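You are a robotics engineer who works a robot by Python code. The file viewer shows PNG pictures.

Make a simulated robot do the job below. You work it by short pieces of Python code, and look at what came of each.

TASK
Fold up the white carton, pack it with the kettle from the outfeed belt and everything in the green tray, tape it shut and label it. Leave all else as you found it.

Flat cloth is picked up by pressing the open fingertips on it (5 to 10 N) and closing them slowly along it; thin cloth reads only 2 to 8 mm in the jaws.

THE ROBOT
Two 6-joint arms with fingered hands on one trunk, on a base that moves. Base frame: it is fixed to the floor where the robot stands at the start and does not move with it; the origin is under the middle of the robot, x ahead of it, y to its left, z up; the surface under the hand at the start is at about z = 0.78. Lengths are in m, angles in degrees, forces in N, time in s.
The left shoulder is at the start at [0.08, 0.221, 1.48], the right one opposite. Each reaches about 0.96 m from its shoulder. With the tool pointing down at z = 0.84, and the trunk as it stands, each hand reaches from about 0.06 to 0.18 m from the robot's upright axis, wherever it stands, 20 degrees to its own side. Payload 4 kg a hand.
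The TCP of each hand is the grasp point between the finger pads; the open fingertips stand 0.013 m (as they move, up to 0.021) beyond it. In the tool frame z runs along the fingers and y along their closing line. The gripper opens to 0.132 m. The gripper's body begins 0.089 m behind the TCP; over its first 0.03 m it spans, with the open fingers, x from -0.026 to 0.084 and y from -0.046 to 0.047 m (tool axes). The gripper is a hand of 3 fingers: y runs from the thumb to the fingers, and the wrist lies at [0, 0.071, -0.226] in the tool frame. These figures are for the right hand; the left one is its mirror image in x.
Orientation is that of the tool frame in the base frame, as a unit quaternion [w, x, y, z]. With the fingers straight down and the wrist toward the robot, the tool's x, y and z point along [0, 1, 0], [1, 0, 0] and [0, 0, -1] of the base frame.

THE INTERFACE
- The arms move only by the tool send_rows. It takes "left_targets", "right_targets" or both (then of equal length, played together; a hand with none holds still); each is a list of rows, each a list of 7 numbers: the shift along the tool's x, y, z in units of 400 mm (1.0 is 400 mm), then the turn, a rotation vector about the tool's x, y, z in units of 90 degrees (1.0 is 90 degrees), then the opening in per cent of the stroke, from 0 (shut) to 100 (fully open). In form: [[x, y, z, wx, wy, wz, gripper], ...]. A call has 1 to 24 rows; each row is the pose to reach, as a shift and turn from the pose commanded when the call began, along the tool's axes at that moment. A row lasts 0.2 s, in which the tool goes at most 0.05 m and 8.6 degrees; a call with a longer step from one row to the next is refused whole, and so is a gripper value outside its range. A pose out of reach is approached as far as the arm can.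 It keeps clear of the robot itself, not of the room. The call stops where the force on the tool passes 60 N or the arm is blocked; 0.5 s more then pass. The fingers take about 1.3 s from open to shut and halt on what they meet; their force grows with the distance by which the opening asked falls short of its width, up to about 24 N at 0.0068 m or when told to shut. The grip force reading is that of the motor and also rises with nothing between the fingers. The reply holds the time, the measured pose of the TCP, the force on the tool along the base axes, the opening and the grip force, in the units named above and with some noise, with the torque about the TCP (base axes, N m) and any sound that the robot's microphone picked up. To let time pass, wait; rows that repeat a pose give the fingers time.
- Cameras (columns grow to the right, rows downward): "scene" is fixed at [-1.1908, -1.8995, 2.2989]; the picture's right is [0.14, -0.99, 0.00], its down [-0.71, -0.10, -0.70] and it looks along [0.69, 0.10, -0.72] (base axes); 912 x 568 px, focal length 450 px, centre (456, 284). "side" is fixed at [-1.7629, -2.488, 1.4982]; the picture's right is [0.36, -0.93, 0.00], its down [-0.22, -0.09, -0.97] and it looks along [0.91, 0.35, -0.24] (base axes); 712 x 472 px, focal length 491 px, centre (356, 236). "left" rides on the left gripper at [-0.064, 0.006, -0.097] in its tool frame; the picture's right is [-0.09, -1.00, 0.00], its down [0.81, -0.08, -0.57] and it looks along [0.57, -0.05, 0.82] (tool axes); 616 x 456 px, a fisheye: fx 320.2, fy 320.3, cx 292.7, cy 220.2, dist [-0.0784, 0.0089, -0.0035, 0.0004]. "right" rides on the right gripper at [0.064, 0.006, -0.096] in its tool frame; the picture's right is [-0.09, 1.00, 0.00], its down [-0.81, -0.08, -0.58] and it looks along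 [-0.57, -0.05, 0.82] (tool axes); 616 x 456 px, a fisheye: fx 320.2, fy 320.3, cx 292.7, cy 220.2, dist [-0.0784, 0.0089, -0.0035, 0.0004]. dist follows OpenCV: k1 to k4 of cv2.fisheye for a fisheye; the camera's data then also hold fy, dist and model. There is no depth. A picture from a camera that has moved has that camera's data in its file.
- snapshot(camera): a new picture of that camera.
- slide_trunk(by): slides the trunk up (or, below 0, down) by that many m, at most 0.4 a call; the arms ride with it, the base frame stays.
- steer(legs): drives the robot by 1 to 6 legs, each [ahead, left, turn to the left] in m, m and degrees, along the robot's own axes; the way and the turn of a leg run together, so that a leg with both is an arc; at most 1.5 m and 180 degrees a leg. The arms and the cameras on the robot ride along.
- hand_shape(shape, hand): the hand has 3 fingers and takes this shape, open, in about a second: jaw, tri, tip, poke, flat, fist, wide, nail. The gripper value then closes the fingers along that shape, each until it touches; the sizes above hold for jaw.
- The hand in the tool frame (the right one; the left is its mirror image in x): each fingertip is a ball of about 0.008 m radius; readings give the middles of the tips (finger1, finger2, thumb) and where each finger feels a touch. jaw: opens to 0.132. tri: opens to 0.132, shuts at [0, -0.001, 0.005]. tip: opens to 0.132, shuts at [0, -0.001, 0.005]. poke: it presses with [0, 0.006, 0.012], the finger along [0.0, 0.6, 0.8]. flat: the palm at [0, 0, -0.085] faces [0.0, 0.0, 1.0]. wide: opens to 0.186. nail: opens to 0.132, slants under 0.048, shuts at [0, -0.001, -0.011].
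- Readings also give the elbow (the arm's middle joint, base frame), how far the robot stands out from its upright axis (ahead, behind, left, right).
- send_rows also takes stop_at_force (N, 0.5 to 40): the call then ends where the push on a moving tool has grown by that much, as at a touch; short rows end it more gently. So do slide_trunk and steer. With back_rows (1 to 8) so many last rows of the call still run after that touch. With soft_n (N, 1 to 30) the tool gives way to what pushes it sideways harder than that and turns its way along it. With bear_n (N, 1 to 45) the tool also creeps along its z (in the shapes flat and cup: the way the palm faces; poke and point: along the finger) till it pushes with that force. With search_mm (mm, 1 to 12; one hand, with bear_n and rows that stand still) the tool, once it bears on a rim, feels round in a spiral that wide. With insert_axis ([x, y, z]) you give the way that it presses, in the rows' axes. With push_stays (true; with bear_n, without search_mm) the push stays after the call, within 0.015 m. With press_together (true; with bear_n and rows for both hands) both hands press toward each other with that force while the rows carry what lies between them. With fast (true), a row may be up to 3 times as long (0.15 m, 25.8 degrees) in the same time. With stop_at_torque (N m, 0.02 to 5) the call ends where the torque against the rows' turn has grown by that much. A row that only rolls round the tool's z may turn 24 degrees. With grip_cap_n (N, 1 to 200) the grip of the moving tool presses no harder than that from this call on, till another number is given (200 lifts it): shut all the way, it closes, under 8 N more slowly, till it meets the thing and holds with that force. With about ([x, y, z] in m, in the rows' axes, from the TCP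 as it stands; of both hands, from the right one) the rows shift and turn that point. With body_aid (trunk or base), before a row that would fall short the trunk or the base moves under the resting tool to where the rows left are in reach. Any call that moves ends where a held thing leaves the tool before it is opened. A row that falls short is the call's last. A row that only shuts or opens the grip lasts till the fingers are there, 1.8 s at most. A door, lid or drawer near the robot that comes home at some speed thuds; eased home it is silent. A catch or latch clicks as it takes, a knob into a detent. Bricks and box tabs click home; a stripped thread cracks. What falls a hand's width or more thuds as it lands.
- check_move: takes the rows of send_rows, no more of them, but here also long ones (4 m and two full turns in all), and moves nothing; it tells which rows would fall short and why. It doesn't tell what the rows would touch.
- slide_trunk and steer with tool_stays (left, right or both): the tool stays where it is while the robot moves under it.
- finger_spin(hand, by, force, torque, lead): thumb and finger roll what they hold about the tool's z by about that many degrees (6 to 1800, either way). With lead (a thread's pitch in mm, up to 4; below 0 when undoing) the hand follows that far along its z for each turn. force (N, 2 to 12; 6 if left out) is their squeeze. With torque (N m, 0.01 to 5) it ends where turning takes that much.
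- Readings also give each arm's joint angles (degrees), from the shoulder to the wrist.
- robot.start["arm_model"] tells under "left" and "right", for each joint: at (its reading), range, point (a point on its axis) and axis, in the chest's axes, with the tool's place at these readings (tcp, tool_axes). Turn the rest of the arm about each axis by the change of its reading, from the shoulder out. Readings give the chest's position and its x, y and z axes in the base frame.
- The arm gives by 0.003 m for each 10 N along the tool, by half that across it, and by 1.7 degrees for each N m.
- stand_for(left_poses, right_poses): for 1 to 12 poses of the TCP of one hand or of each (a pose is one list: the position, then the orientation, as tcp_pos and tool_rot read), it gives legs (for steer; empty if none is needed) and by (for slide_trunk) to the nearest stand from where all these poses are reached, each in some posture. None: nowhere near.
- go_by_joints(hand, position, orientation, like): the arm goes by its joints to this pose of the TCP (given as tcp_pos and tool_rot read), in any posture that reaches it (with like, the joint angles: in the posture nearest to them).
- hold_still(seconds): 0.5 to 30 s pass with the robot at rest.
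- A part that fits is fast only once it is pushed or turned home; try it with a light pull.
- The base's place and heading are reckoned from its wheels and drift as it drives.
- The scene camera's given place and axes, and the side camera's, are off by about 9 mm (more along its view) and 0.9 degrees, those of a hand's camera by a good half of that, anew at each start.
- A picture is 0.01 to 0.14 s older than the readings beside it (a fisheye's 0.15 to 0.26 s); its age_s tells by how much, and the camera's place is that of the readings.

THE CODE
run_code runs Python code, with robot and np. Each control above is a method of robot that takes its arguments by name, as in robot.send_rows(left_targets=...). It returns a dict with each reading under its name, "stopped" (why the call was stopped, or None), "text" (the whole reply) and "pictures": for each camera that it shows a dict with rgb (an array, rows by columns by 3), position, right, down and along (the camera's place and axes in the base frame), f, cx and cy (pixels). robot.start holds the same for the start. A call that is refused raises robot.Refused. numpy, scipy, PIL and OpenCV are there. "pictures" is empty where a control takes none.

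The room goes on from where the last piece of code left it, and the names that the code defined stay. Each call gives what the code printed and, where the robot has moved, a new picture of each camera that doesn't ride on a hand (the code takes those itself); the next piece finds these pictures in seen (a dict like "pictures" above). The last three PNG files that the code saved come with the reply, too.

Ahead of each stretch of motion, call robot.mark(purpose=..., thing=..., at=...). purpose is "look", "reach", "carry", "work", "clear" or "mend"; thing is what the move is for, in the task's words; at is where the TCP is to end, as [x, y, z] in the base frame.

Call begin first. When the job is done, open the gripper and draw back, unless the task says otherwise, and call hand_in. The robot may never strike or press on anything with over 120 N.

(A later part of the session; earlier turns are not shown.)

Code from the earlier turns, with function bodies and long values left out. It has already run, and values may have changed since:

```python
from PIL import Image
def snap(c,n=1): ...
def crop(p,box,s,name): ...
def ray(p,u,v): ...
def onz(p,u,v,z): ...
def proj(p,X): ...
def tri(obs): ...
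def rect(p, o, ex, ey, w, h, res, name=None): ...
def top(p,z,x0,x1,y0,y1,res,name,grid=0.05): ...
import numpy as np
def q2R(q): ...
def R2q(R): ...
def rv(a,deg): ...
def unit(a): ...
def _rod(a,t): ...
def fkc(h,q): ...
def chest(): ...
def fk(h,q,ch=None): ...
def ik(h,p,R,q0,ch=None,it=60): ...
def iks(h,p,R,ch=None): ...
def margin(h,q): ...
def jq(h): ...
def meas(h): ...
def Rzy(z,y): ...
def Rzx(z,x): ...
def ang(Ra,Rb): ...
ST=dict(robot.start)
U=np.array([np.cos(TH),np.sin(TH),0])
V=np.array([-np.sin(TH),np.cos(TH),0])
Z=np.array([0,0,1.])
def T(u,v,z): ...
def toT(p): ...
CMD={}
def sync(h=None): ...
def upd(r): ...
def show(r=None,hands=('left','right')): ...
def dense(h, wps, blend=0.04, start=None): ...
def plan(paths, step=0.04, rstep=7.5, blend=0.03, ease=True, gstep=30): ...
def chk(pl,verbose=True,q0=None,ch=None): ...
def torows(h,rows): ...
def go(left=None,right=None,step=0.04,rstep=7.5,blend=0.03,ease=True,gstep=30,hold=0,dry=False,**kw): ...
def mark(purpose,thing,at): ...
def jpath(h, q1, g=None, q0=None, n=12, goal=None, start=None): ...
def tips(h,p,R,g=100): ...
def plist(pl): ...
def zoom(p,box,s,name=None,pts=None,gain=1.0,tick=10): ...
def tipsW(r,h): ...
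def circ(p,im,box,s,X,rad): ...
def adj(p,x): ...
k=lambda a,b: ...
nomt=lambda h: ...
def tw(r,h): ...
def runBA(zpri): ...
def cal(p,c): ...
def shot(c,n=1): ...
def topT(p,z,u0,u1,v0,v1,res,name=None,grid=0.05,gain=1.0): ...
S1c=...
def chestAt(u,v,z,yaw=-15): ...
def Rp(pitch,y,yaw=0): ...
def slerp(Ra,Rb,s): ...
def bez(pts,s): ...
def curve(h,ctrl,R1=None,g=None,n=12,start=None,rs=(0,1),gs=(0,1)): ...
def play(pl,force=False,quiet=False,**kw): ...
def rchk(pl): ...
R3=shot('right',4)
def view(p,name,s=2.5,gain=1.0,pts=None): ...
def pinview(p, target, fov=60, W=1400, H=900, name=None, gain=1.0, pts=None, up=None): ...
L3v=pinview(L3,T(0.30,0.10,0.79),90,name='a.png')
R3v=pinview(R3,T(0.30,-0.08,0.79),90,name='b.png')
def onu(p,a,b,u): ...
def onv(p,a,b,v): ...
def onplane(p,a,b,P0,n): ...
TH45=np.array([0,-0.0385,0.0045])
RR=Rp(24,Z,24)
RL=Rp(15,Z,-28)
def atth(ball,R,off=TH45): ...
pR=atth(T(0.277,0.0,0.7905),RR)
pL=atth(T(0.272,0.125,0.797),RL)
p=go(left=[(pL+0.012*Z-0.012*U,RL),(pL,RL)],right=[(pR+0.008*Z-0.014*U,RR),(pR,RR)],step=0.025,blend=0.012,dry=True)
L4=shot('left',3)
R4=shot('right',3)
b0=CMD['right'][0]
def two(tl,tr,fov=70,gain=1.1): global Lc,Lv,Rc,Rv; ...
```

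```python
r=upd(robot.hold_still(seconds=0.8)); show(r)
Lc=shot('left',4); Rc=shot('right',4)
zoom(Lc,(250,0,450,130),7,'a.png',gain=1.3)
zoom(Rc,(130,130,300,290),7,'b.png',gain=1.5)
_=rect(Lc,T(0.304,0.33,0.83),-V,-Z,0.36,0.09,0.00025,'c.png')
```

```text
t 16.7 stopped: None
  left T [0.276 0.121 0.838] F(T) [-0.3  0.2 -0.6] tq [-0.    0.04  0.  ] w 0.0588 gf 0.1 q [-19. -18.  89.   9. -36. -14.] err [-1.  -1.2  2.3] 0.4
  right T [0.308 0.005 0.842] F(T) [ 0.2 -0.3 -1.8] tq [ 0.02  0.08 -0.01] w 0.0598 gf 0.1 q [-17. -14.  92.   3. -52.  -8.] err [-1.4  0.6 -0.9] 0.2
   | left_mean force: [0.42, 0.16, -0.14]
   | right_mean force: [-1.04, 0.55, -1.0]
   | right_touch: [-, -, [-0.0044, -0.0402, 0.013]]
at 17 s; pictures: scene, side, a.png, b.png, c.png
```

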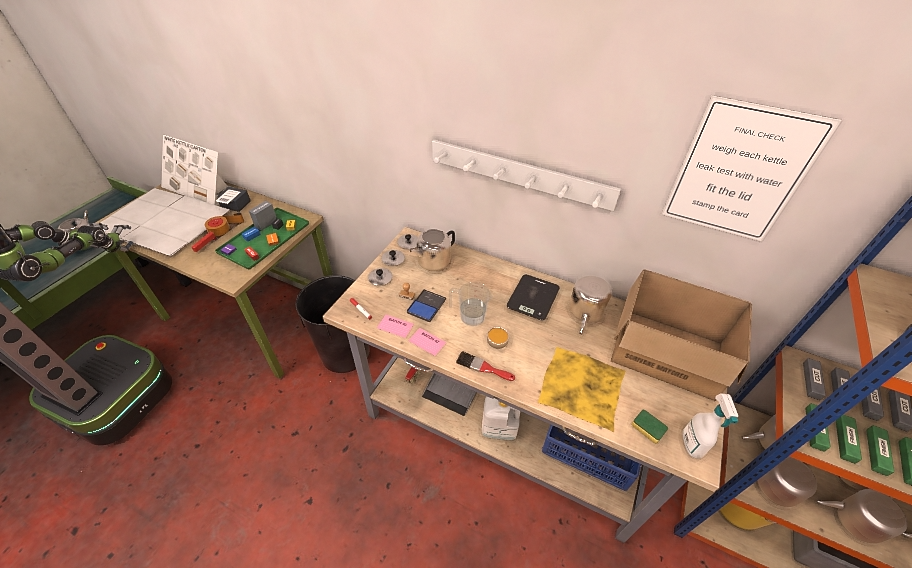

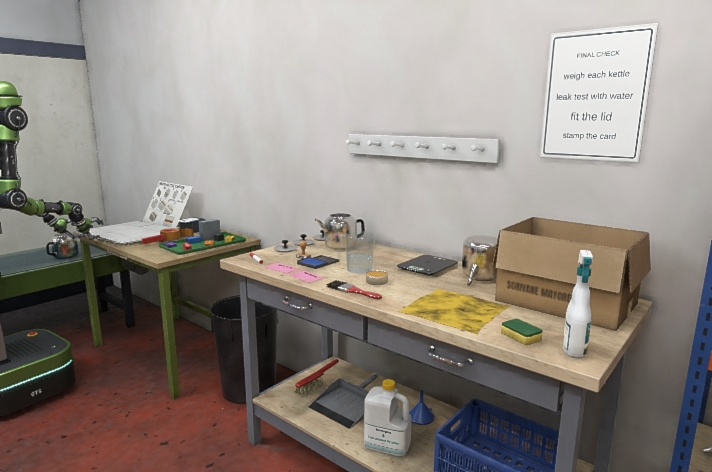

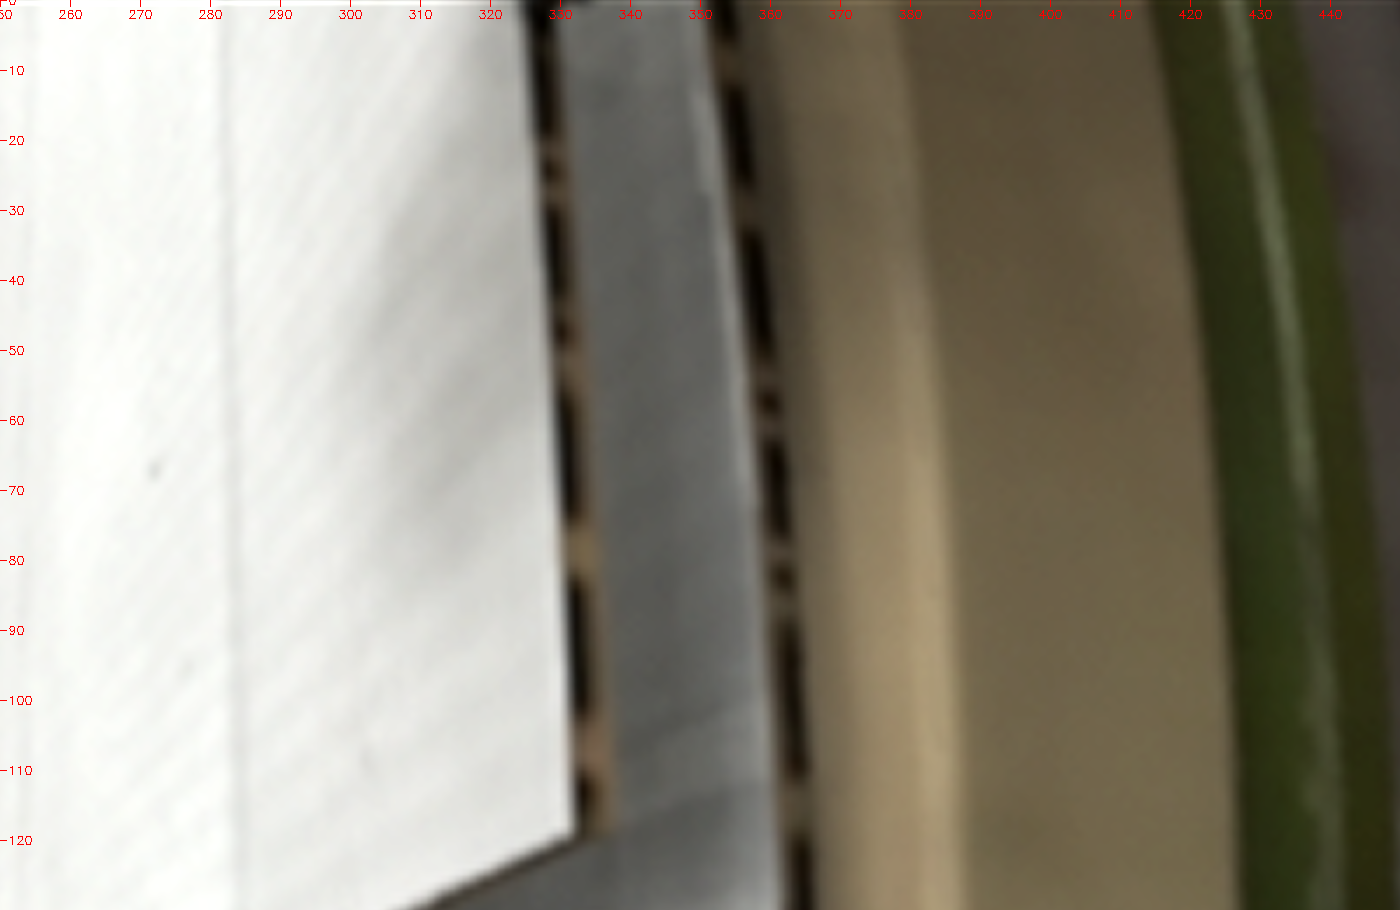

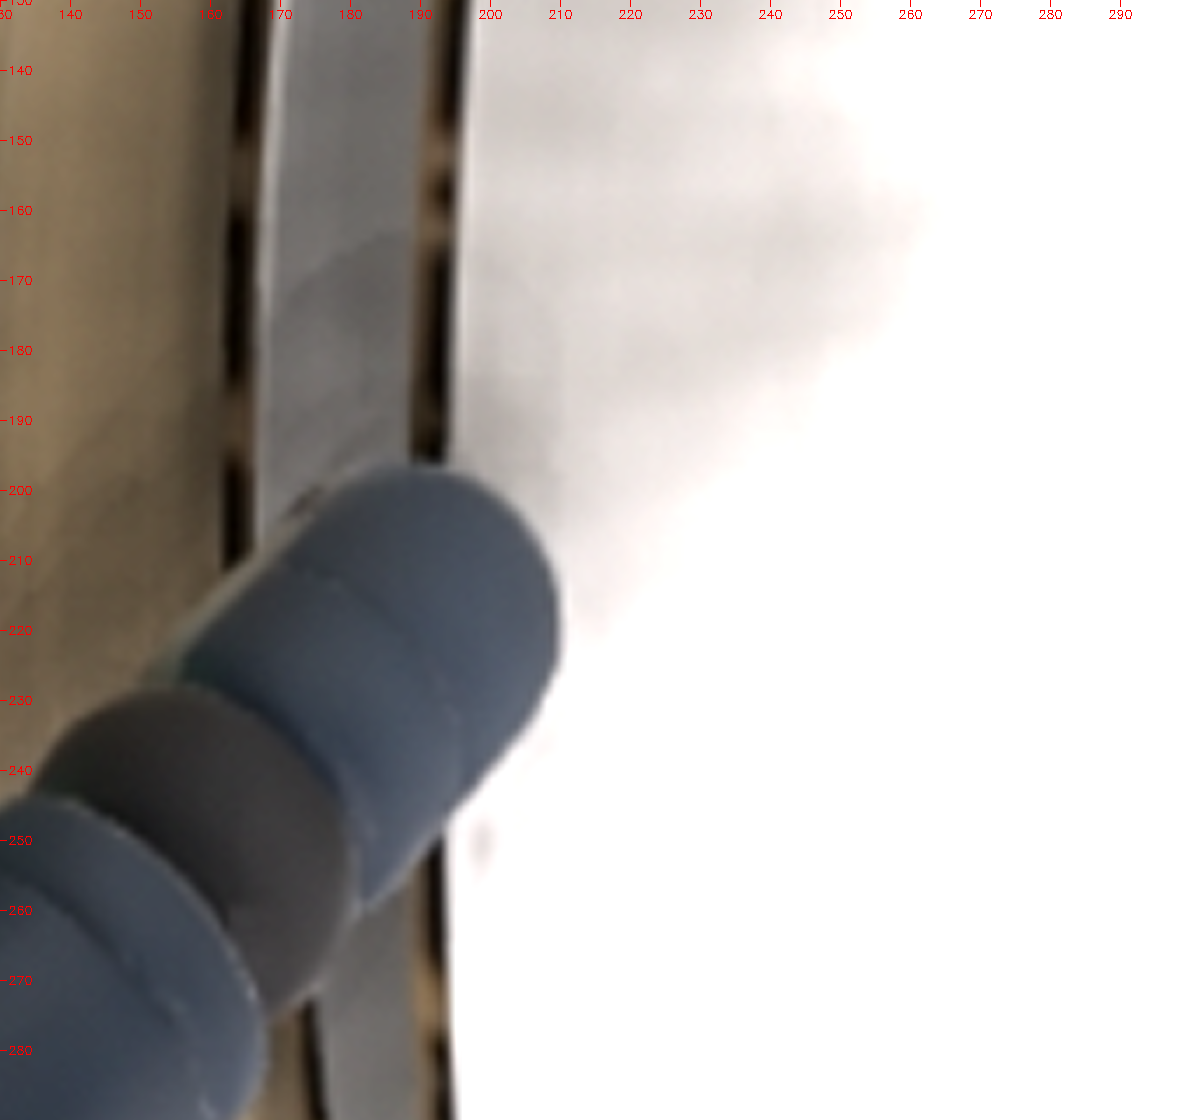

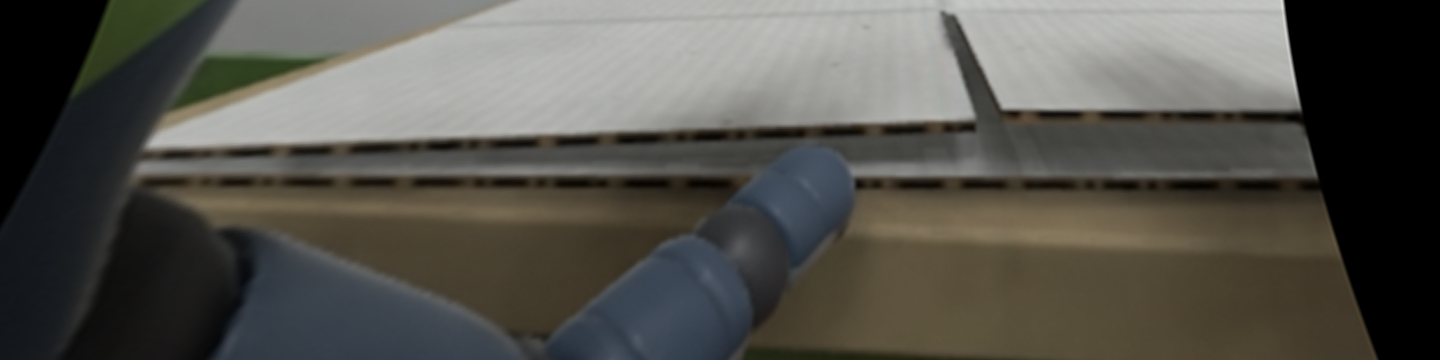

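```python
for nm,ob in {'slot end':[(Lv,797,238),(Rv,63,129)],'long flap corner':[(Lv,858,380),(Rv,8,477)]}.items():
    X,e=tri(ob); print(nm,toT(X).round(4),np.round(e,4))
for u in (0.302,0.305,0.308):
    print(u,[toT(onu(Lv,a,b,u)).round(4) for a,b in ((858,385),(820,393),(858,463),(680,451),(400,428),(400,383))])
print(toT(tipsW(ST,'left')[2]),toT(tipsW(ST,'right')[2]))
S3=shot('scene',8); _=topT(S3,0.79,0.2,0.95,-0.45,0.4,0.00075,'a.png')
_=pinview(Rc,T(0.72,-0.1,0.80),70,1400,700,name='b.png')
```

```text
slot end [0.413 0.081 0.797] [0. 0.]
long flap corner [0.304 0.079 0.799] [0.001 0.001]
0.302 [array([0.302, 0.079, 0.8  ]), array([0.302, 0.086, 0.798]), array([0.302, 0.077, 0.784]), array([0.302, 0.111, 0.784]), array([0.302, 0.167, 0.786]), array([0.302, 0.166, 0.795])]
0.305 [array([0.305, 0.079, 0.799]), array([0.305, 0.086, 0.797]), array([0.305, 0.077, 0.782]), array([0.305, 0.111, 0.782]), array([0.305, 0.168, 0.784]), array([0.305, 0.167, 0.794])]
0.308 [array([0.308, 0.078, 0.797]), array([0.308, 0.085, 0.795]), array([0.308, 0.076, 0.781]), array([0.308, 0.111, 0.781]), array([0.308, 0.169, 0.782]), array([0.308, 0.168, 0.793])]
[0.27  0.124 0.799] [0.297 0.001 0.804]
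at 17 s; pictures: a.png, b.png
```

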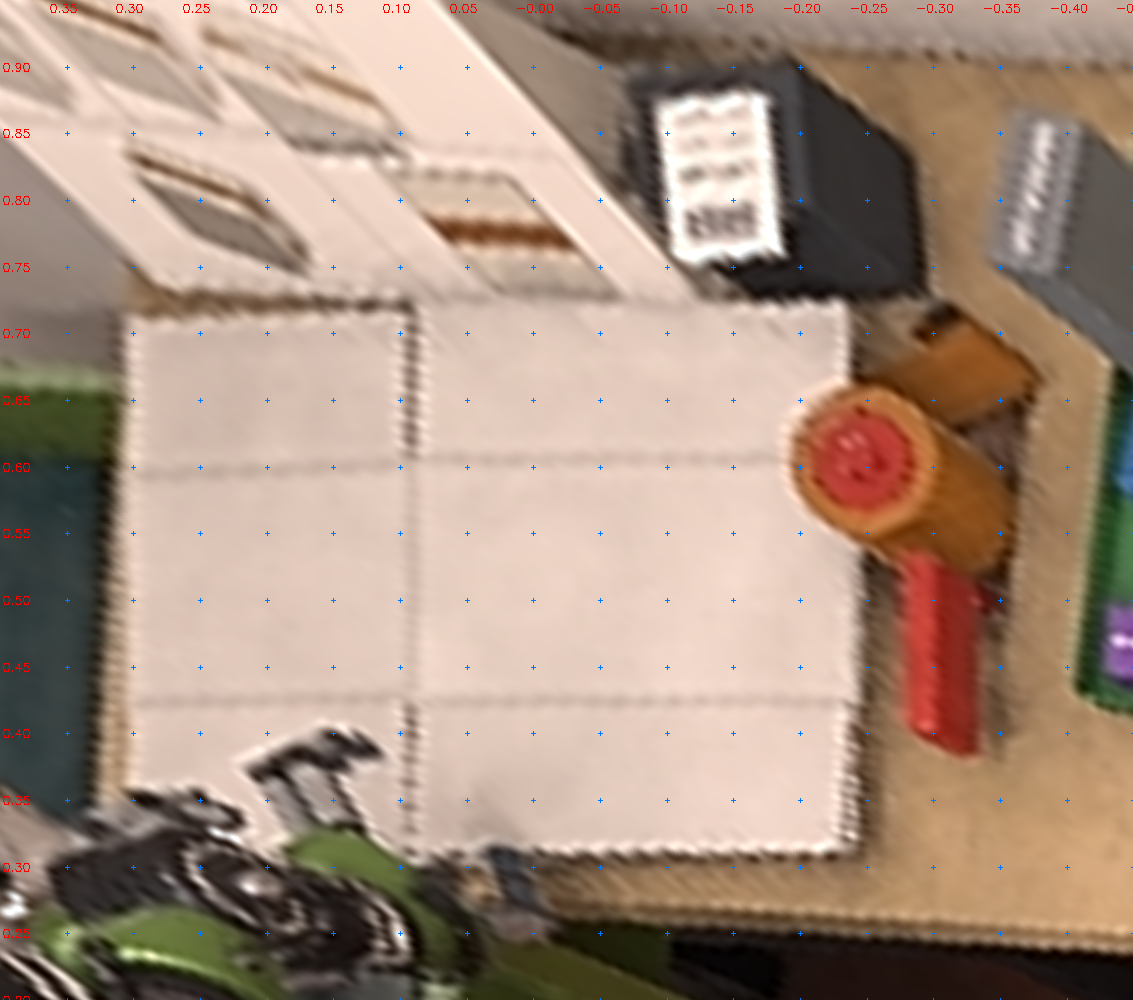

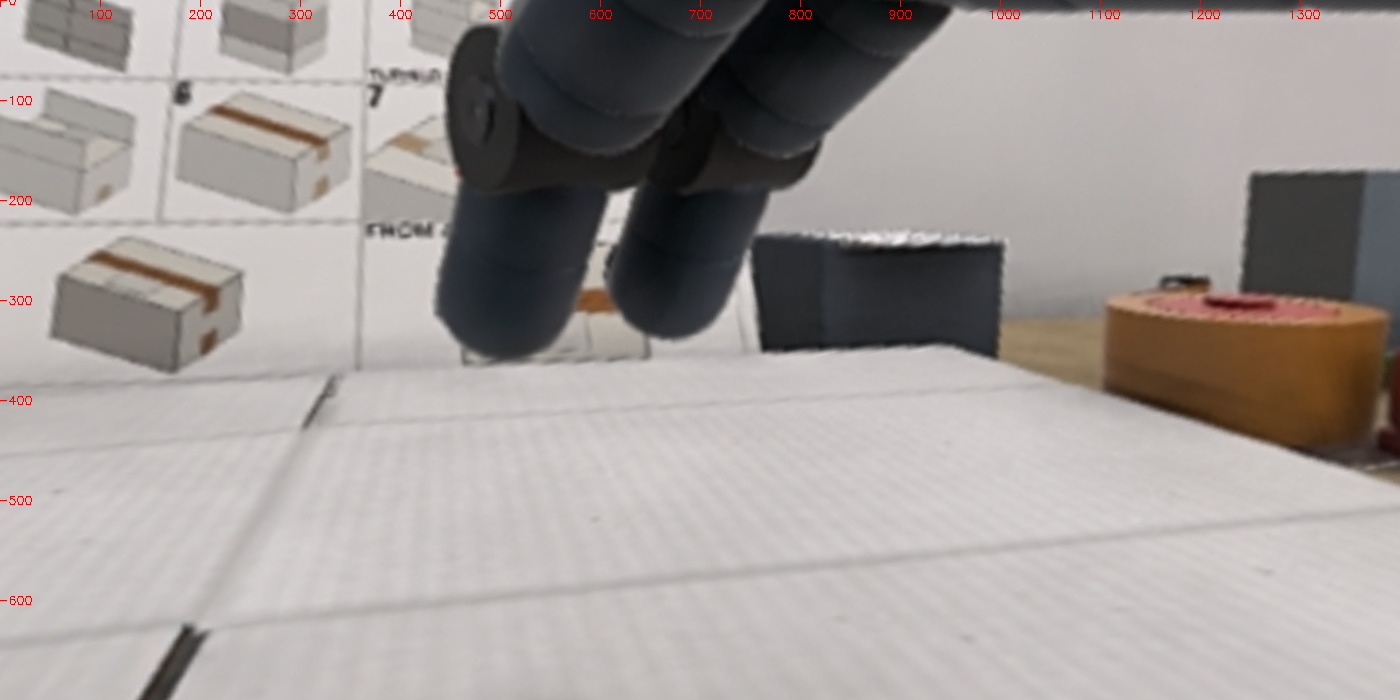

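```python
THL=np.array([0,-0.037,0.005]); THR=np.array([0,-0.041,0.006])
RL=Rp(22,Z,-42)
eL=meas('left')[0]-CMD['left'][0]; print(eL)
f=lambda u,v,z:atth(T(u,v,z),RL,THL)-eL*0.6
mark('work','white carton: pin the lower layer',f(0.30,0.066,0.7905))
p=go(left=[(f(0.285,0.075,0.7945),RL),(f(0.292,0.068,0.7925),RL)],step=0.02,blend=0.008,dry=True); rchk(p)
r=play(p)
print(toT(meas('left')[0]+meas('left')[1]@THL))
two(T(0.30,0.07,0.795),T(0.30,0.03,0.795),fov=60)
```

```text
[-0.001 -0.001  0.002]
 chk left 5 rows err 0.0001  margin 50 jump 5 end [-21.  -8.  82.  13. -49. -28.]
 RCHK: every row is in reach
left fingertips at the last pose, as now bent (base frame): [[0.304, -0.04, 0.862], [0.324, -0.027, 0.862], [0.299, -0.009, 0.792]]
 chk left 5 rows err 0.0001  margin 50 jump 5 end [-21.  -8.  82.  13. -49. -28.]
t 18.2 stopped: None
  left T [0.299 0.062 0.829] F(T) [-0.8  0.6  0.3] tq [0.01 0.   0.  ] w 0.0588 gf 0.2 q [-21.  -9.  84.  13. -49. -27.] err [-0.4 -0.5  2.1] 0.3
   | right_touch: [-, -, [-0.0037, -0.0393, 0.0131]]
   | left joints allow a turn about the tool's z of: [130.0, -190.0]
[0.292 0.068 0.793]
at 18 s; pictures: scene, side, a.png, b.png
```

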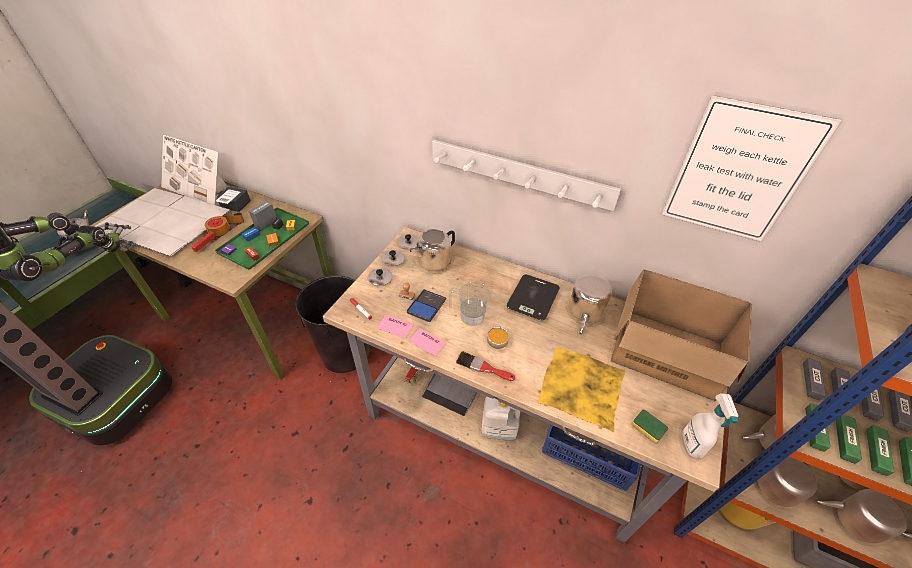

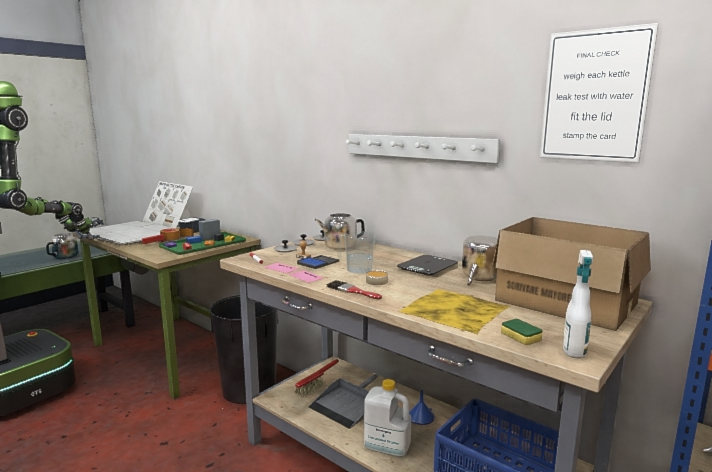

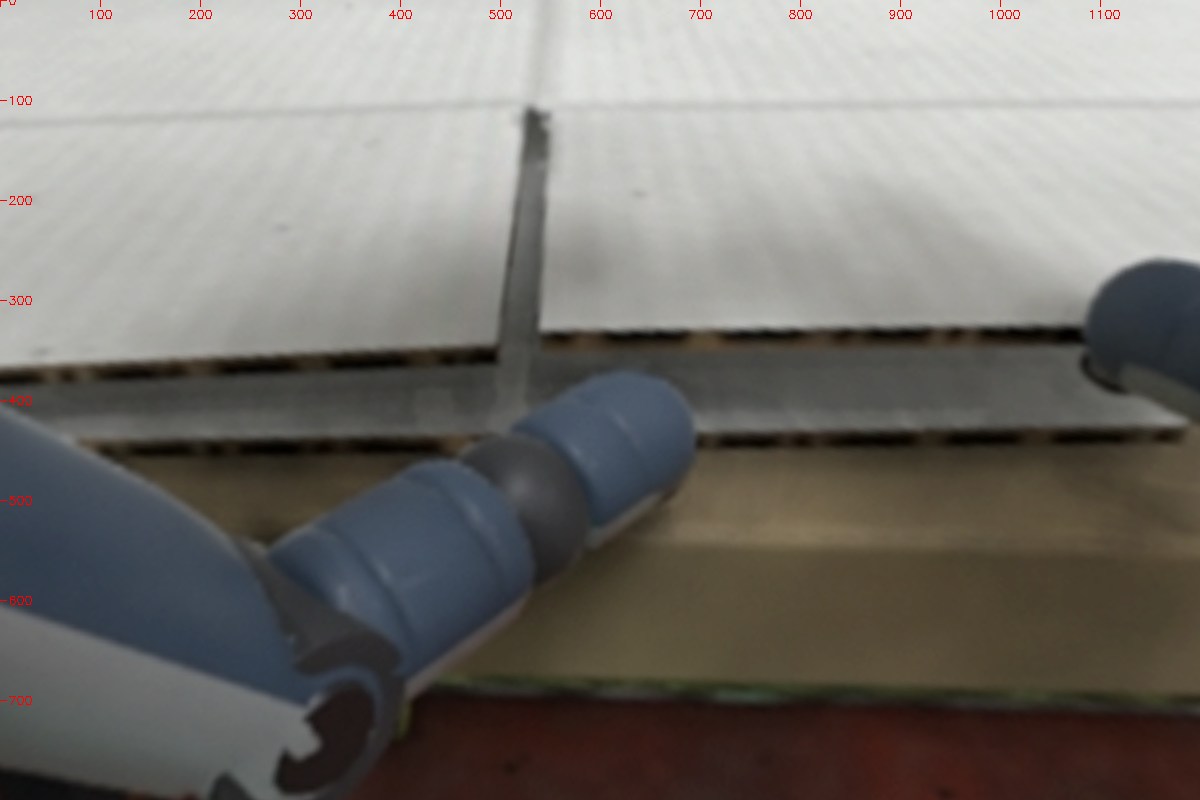

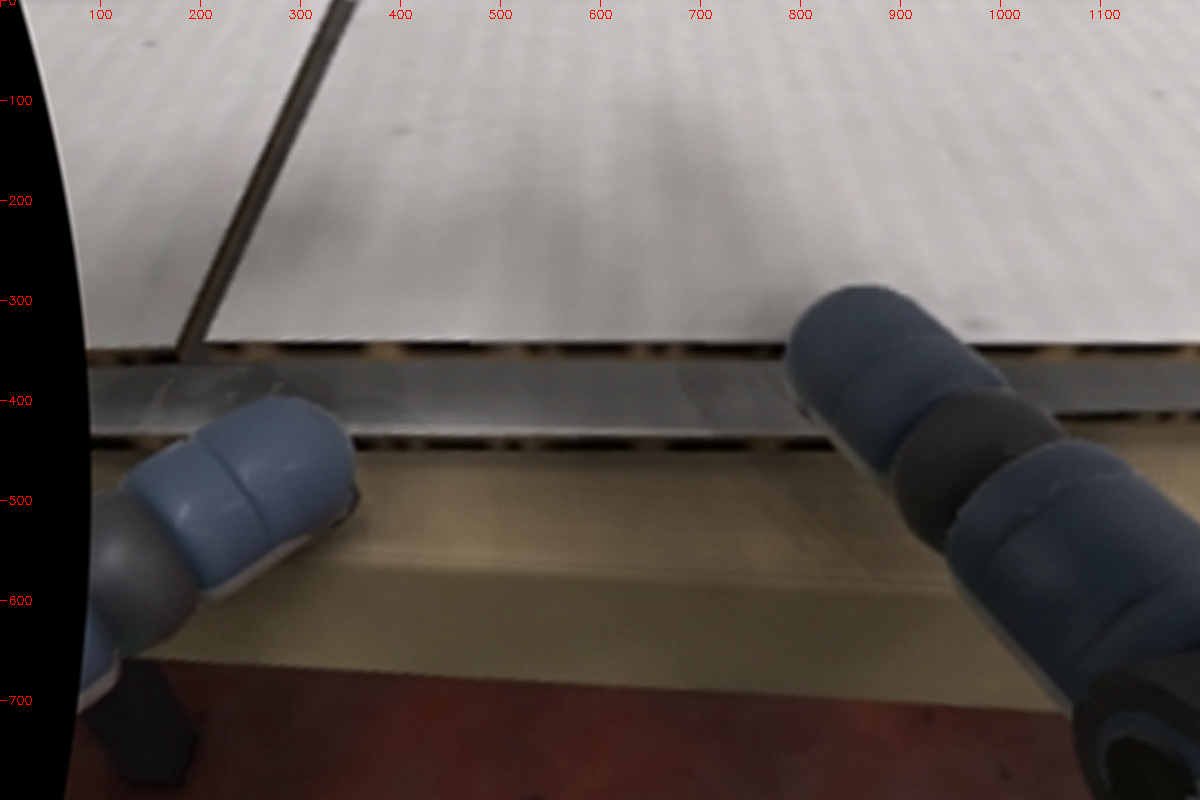

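```python
for nm,ob in {'Lth':[(Lv,627,438),(Rv,288,464)],'Rth':[(Lv,1162,332),(Rv,858,357)],'corner':[(Lv,543,338),(Rv,206,349)],'corner short':[(Lv,497,354),(Rv,178,355)]}.items():
    X,e=tri(ob); print(nm,toT(X).round(4),np.round(e,4))
for u in (0.303,0.305,0.307):
    print(u,[toT(onu(Lv,a,b,u)).round(4) for a,b in ((720,338),(720,439))],[toT(onu(Rv,a,b,u)).round(4) for a,b in ((380,350),(380,443))])
```

```text
Lth [0.289 0.067 0.796] [0.001 0.001]
Rth [0.292 0.002 0.809] [0. 0.]
corner [0.3   0.077 0.804] [0.001 0.001]
corner short [0.305 0.084 0.798] [0.001 0.001]
0.303 [array([0.303, 0.054, 0.803]), array([0.303, 0.053, 0.786])] [array([0.303, 0.057, 0.8  ]), array([0.303, 0.059, 0.784])]
0.305 [array([0.305, 0.053, 0.801]), array([0.305, 0.052, 0.785])] [array([0.305, 0.058, 0.799]), array([0.305, 0.06 , 0.782])]
0.307 [array([0.307, 0.053, 0.8  ]), array([0.307, 0.052, 0.783])] [array([0.307, 0.058, 0.797]), array([0.307, 0.061, 0.78 ])]
at 18 s; pictures: none, as the robot has not moved
```

```python
b0=CMD['left'][0]
r=go(left=[(b0+T(0.007,-0.002,-0.0005),),(b0+T(0.009,-0.002,-0.003),)],step=0.004,blend=0.001,hold=2)
print(toT(meas('left')[0]+meas('left')[1]@THL)); show(hands=('right',))
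two(T(0.30,0.06,0.795),T(0.30,0.03,0.795),fov=60)
```

```text
chk left 6 rows err 0.0002  margin 58 jump 2 end [-20.  -6.  80.  14. -49. -29.]
t 19.5 stopped: None
  left T [0.307 0.059 0.827] F(T) [-2.3 -0.3  0.5] tq [0.01 0.11 0.  ] w 0.0594 gf 0.1 q [-21.  -7.  82.  13. -49. -28.] err [-1.8 -1.4  3.1] 0.3
   | left_mean force: [-1.33, 0.04, 0.58]
   | left_touch: [-, -, [0.0048, -0.043, 0.0135]]
   | right_mean force: [-0.33, 0.34, -0.23]
   | left joints allow a turn about the tool's z of: [130.0, -190.0]
[0.3   0.065 0.791]
t 19.5 stopped: None
  right T [0.308 0.004 0.841] F(T) [ 0.3 -0.   0.1] tq [0.02 0.01 0.02] w 0.0594 gf 0.0 q [-17. -14.  92.   3. -52.  -8.] err [-1.1 -0.6 -1.5] 0.2
   | left_mean force: [-1.33, 0.04, 0.58]
   | left_touch: [-, -, [0.0048, -0.043, 0.0135]]
   | right_mean force: [-0.33, 0.34, -0.23]
   | left joints allow a turn about the tool's z of: [130.0, -190.0]
at 20 s; pictures: scene, side, a.png, b.png
```

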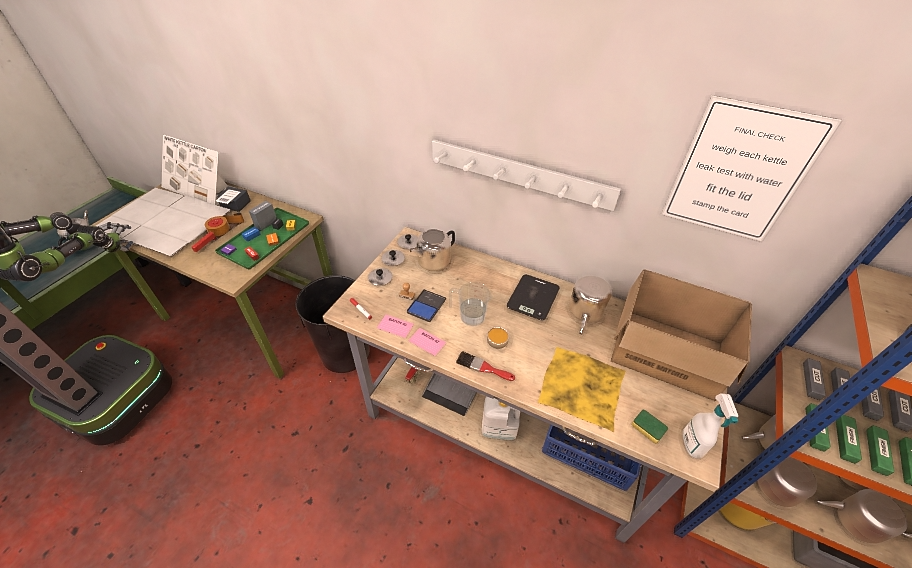

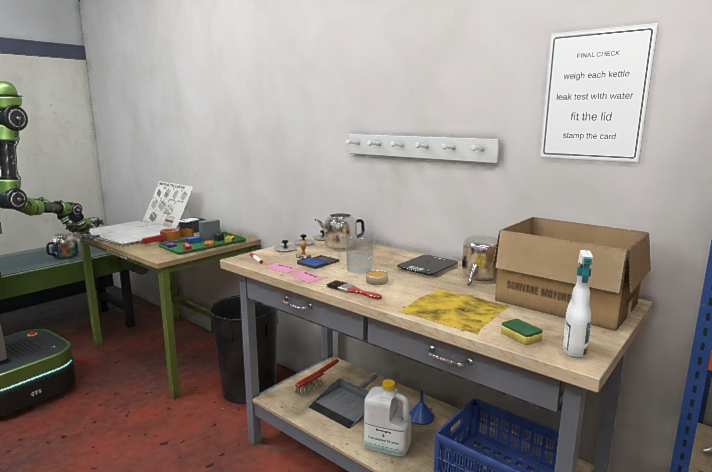

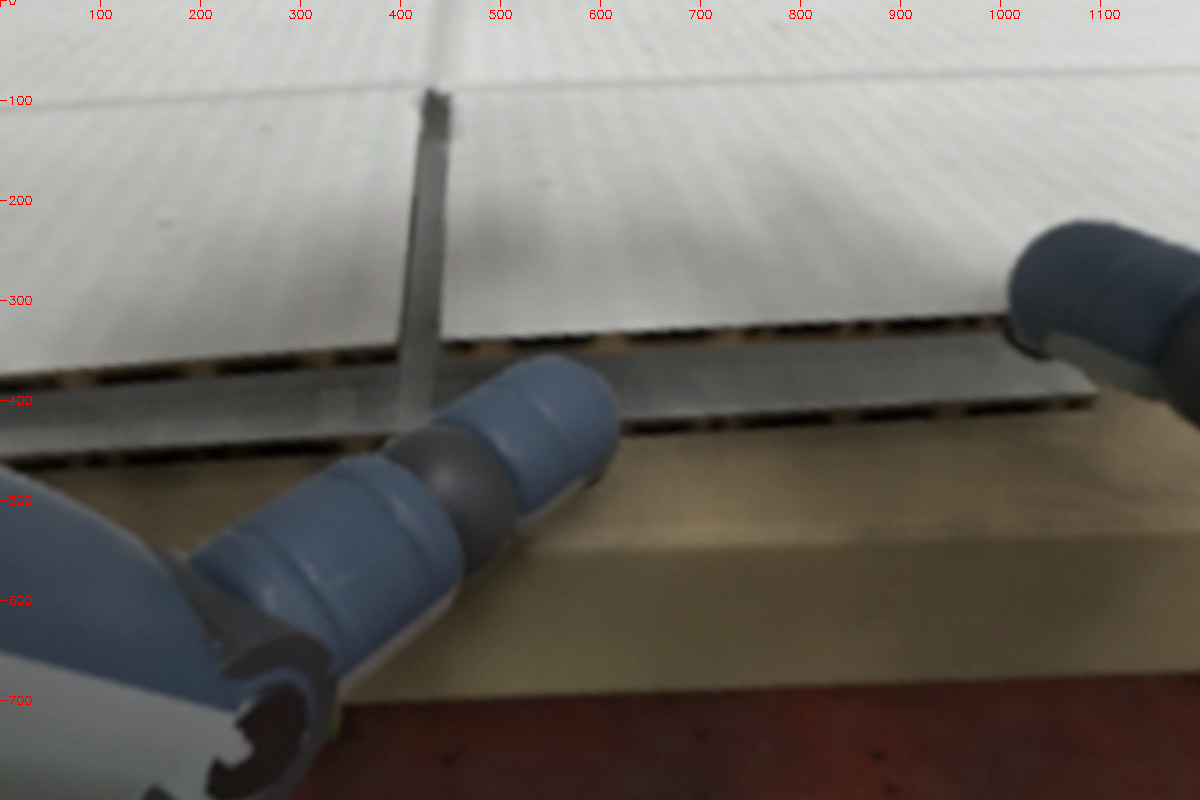

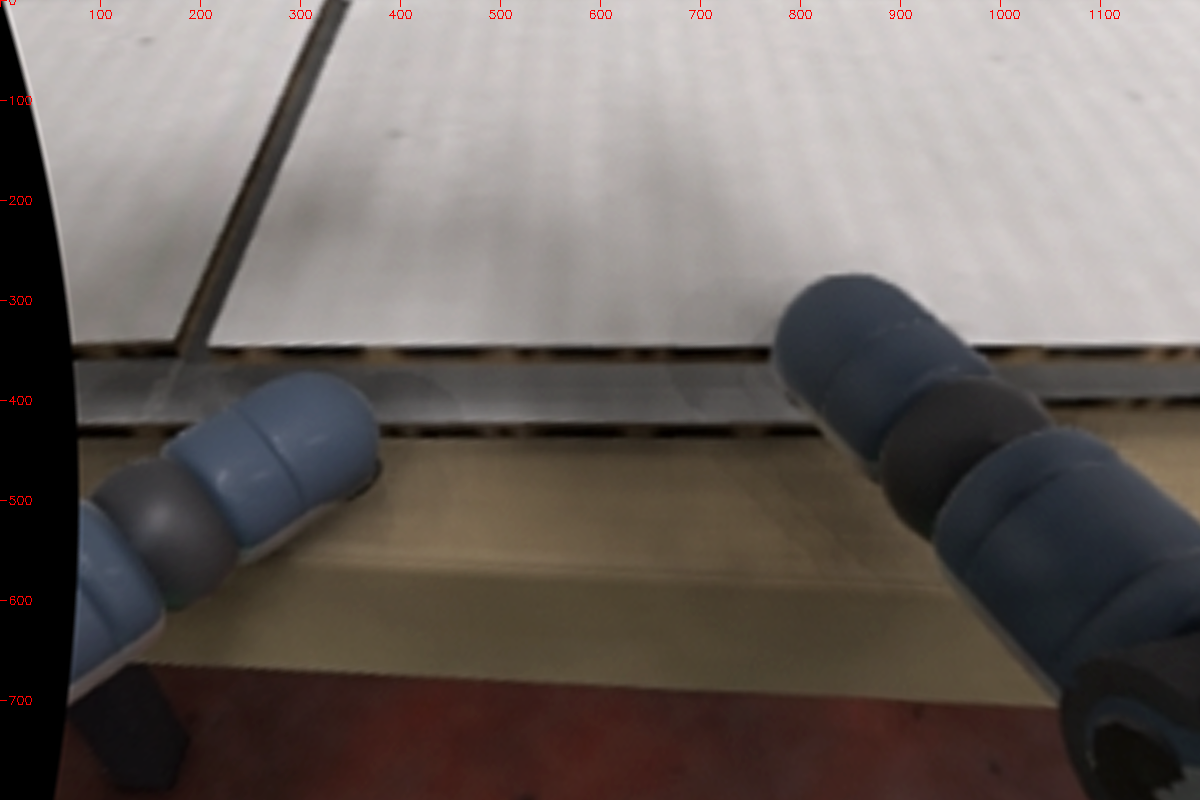

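```python
S4=shot('scene',10)
a=zoom(S1c,(140,125,260,225),6.5); b=zoom(S4,(140,125,260,225),6.5)
Image.fromarray(np.hstack([a,b])).save('a.png')
d=np.abs(S4['rgb'].astype(int)-S1c['rgb'].astype(int)).clip(0,60)*4
zoom(dict(S4,rgb=d.astype(np.uint8)),(80,125,330,305),5,'b.png')
_=pinview(Lc,T(0.72,0.0,0.80),70,1400,700,name='c.png')
```

```text
at 20 s; pictures: a.png, b.png, c.png
```

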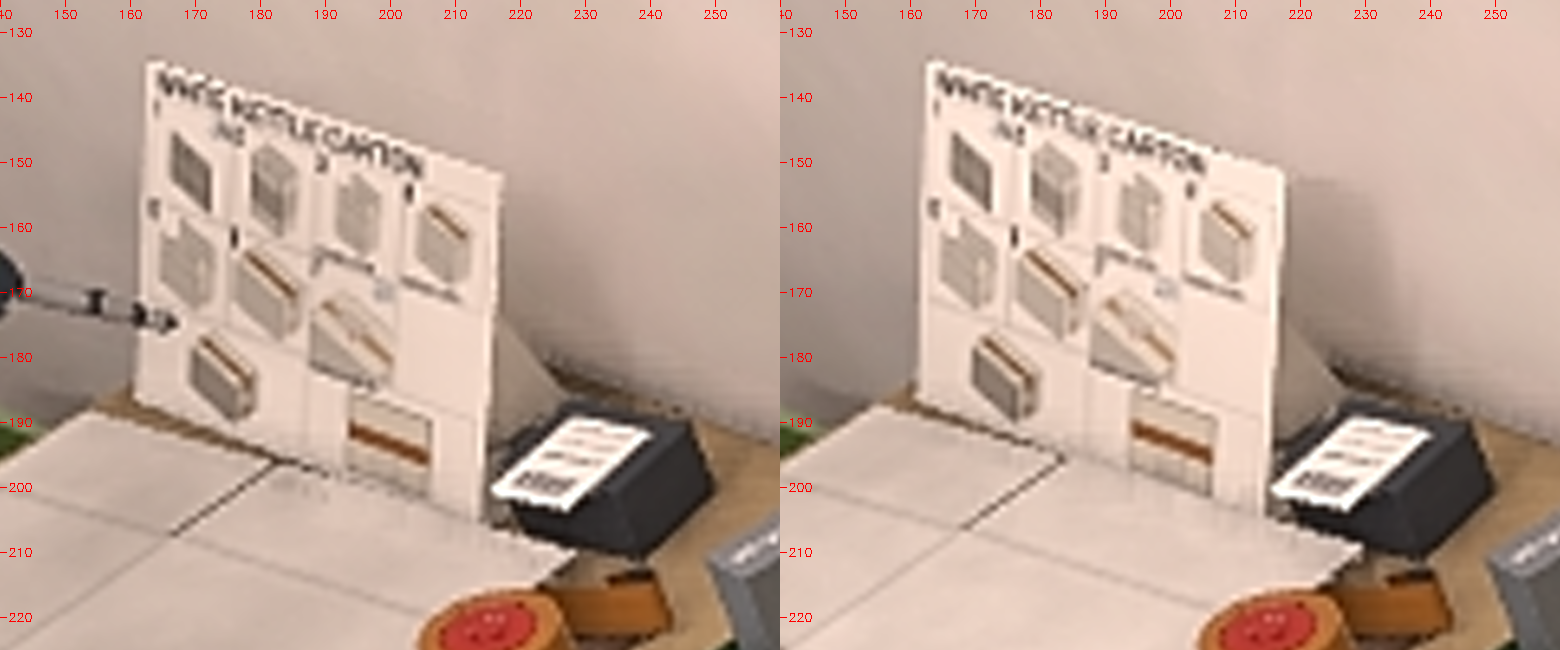

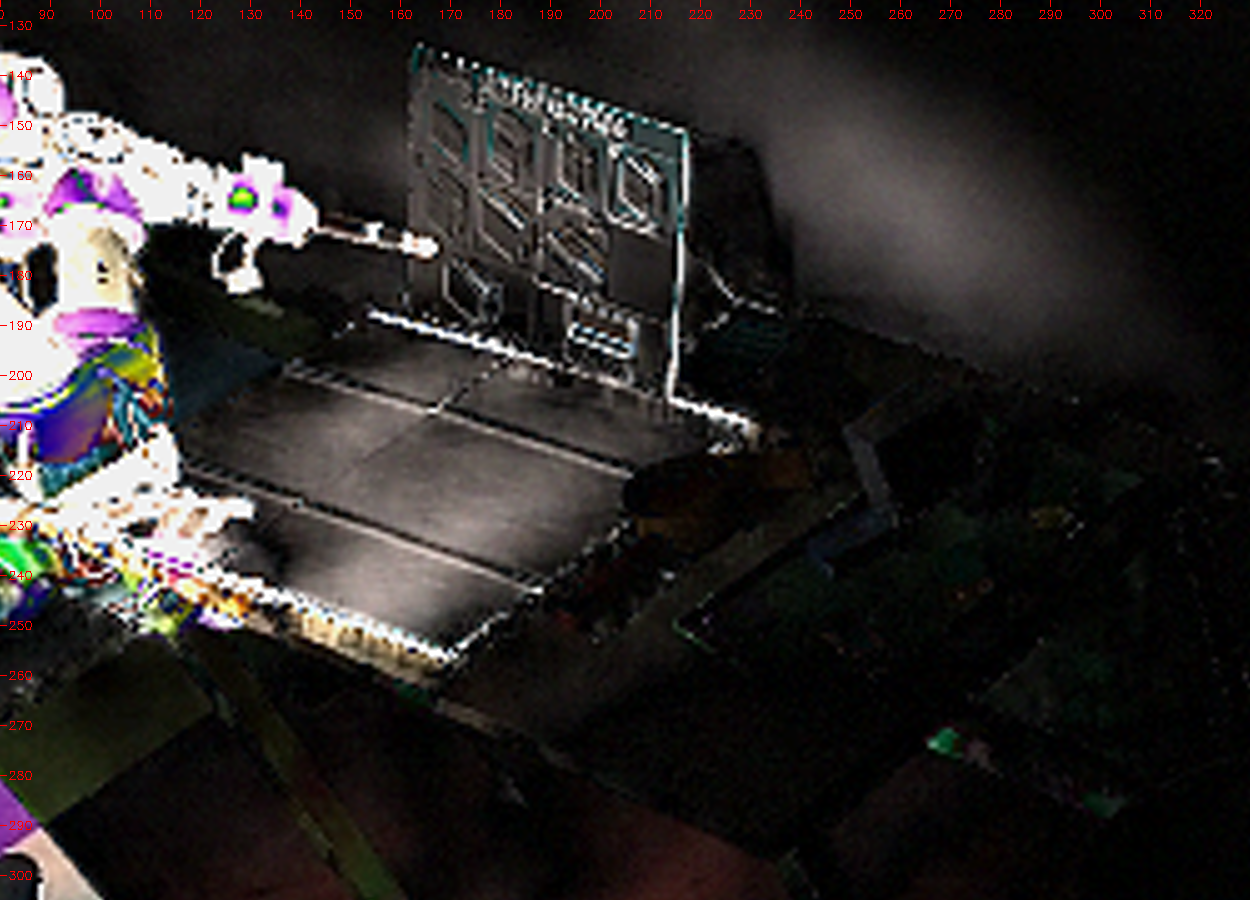

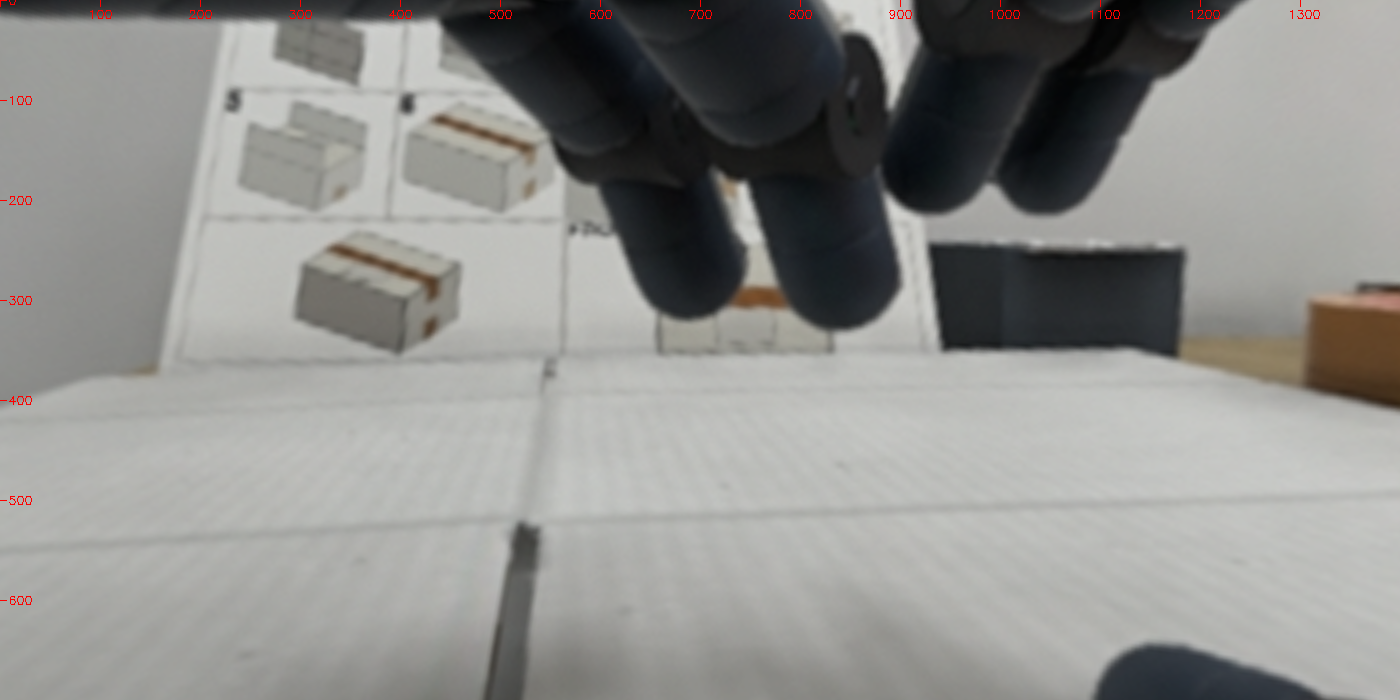

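```python
RL=Rp(40,Z,-35); RR=Rp(45,Z,30)
eL=np.array([-0.0005,-0.001,0.002]); eR=T(-0.0012,0,-0.0012)
fl=lambda u,v,z,R=None:atth(T(u,v,z),RL if R is None else R,THL)-eL
fr=lambda u,v,z,R=None:atth(T(u,v,z),RR if R is None else R,THR)-eR
Rm=slerp(CMD['left'][1],RL,0.2); Rn=slerp(CMD['right'][1],RR,0.2)
wl=[(fl(0.287,0.075,0.799,Rm),Rm),(fl(0.295,0.13,0.818),RL),(fl(0.322,0.17,0.815),RL),(fl(0.322,0.17,0.804),RL)]
wr=[(fr(0.292,0.002,0.804,Rn),Rn),(fr(0.290,0.012,0.80,slerp(Rn,RR,0.6)),slerp(Rn,RR,0.6)),(fr(0.290,0.025,0.794),RR),(fr(0.292,0.028,0.7925),RR)]
p=go(left=wl,right=wr,step=0.025,blend=0.008,dry=True); rchk(p)
mark('work','white carton: pin it down',fl(0.322,0.17,0.795))
r=play(p)
if not r['bad']:
    r=go(left=[(fl(0.322,0.17,0.785),RL)],step=0.004,ease=False,stop_at_force=10)
    print(toT(meas('left')[0]+meas('left')[1]@THL),toT(meas('right')[0]+meas('right')[1]@THR))
two(T(0.30,0.12,0.795),T(0.30,0.03,0.795),fov=70)
```

```text
chk left 7 rows err 0.0001  margin 38 jump 10 end [-10.  -2.  86.   5. -75. -27.]
 chk right 7 rows err 0.0000  margin 35 jump 7 end [-21.  -1.  86.   1. -80.  -8.]
 RCHK: every row is in reach
left fingertips at the last pose, as now bent (base frame): [[0.376, 0.037, 0.861], [0.394, 0.052, 0.861], [0.353, 0.082, 0.803]]
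right fingertips at the last pose, as now bent (base frame): [[0.34, -0.023, 0.849], [0.346, -0.046, 0.85], [0.291, -0.049, 0.797]]
 chk left 7 rows err 0.0001  margin 38 jump 10 end [-10.  -2.  86.   5. -75. -27.]
 chk right 7 rows err 0.0000  margin 35 jump 7 end [-21.  -1.  86.   1. -80.  -8.]
t 21.3 stopped: None
  left T [0.337 0.157 0.837] F(T) [ 0.1 -0.5 -0.5] tq [ 0.01  0.   -0.01] w 0.0596 gf 0.0 q [-10.  -3.  88.   5. -75. -27.] err [-1.3 -2.4  3. ] 0.7
  right T [0.314 0.04  0.826] F(T) [-0.3  0.6  0.9] tq [-0.04 -0.03  0.01] w 0.0599 gf 0.1 q [-22.  -2.  87.   0. -80.  -8.] err [-1.   0.1 -0.7] 0.2
   | left joints allow a turn about the tool's z of: [110.0, -210.0]
   | right joints allow a turn about the tool's z of: [180.0, -150.0]
 chk left 5 rows err 0.0002  margin 40 jump 2 end [-10.  -1.  82.   5. -72. -27.]
t 22.7 stopped: stopped in row 5 (left hand): the force on the tool changed by as much as was asked; the commanded pose now lies on the row's line, as far along as the tool got
  left T [0.337 0.157 0.831] F(T) [-0.4  1.2  8.4] tq [0.03 0.16 0.03] w 0.0559 gf 0.1 q [-10.  -2.  87.   5. -75. -27.] err [0. 0. 0.] 0.0
   | left_touch: [-, -, [-0.0042, -0.0388, 0.0143]]
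   | left joints allow a turn about the tool's z of: [110.0, -210.0]
   | stopped in row 5 (left hand): the force on the tool changed by as much as was asked; the commanded pose now lies on the row's line, as far along as the tool got
[0.321 0.169 0.799] [0.292 0.028 0.793]
at 23 s; pictures: scene, side, a.png, b.png
```

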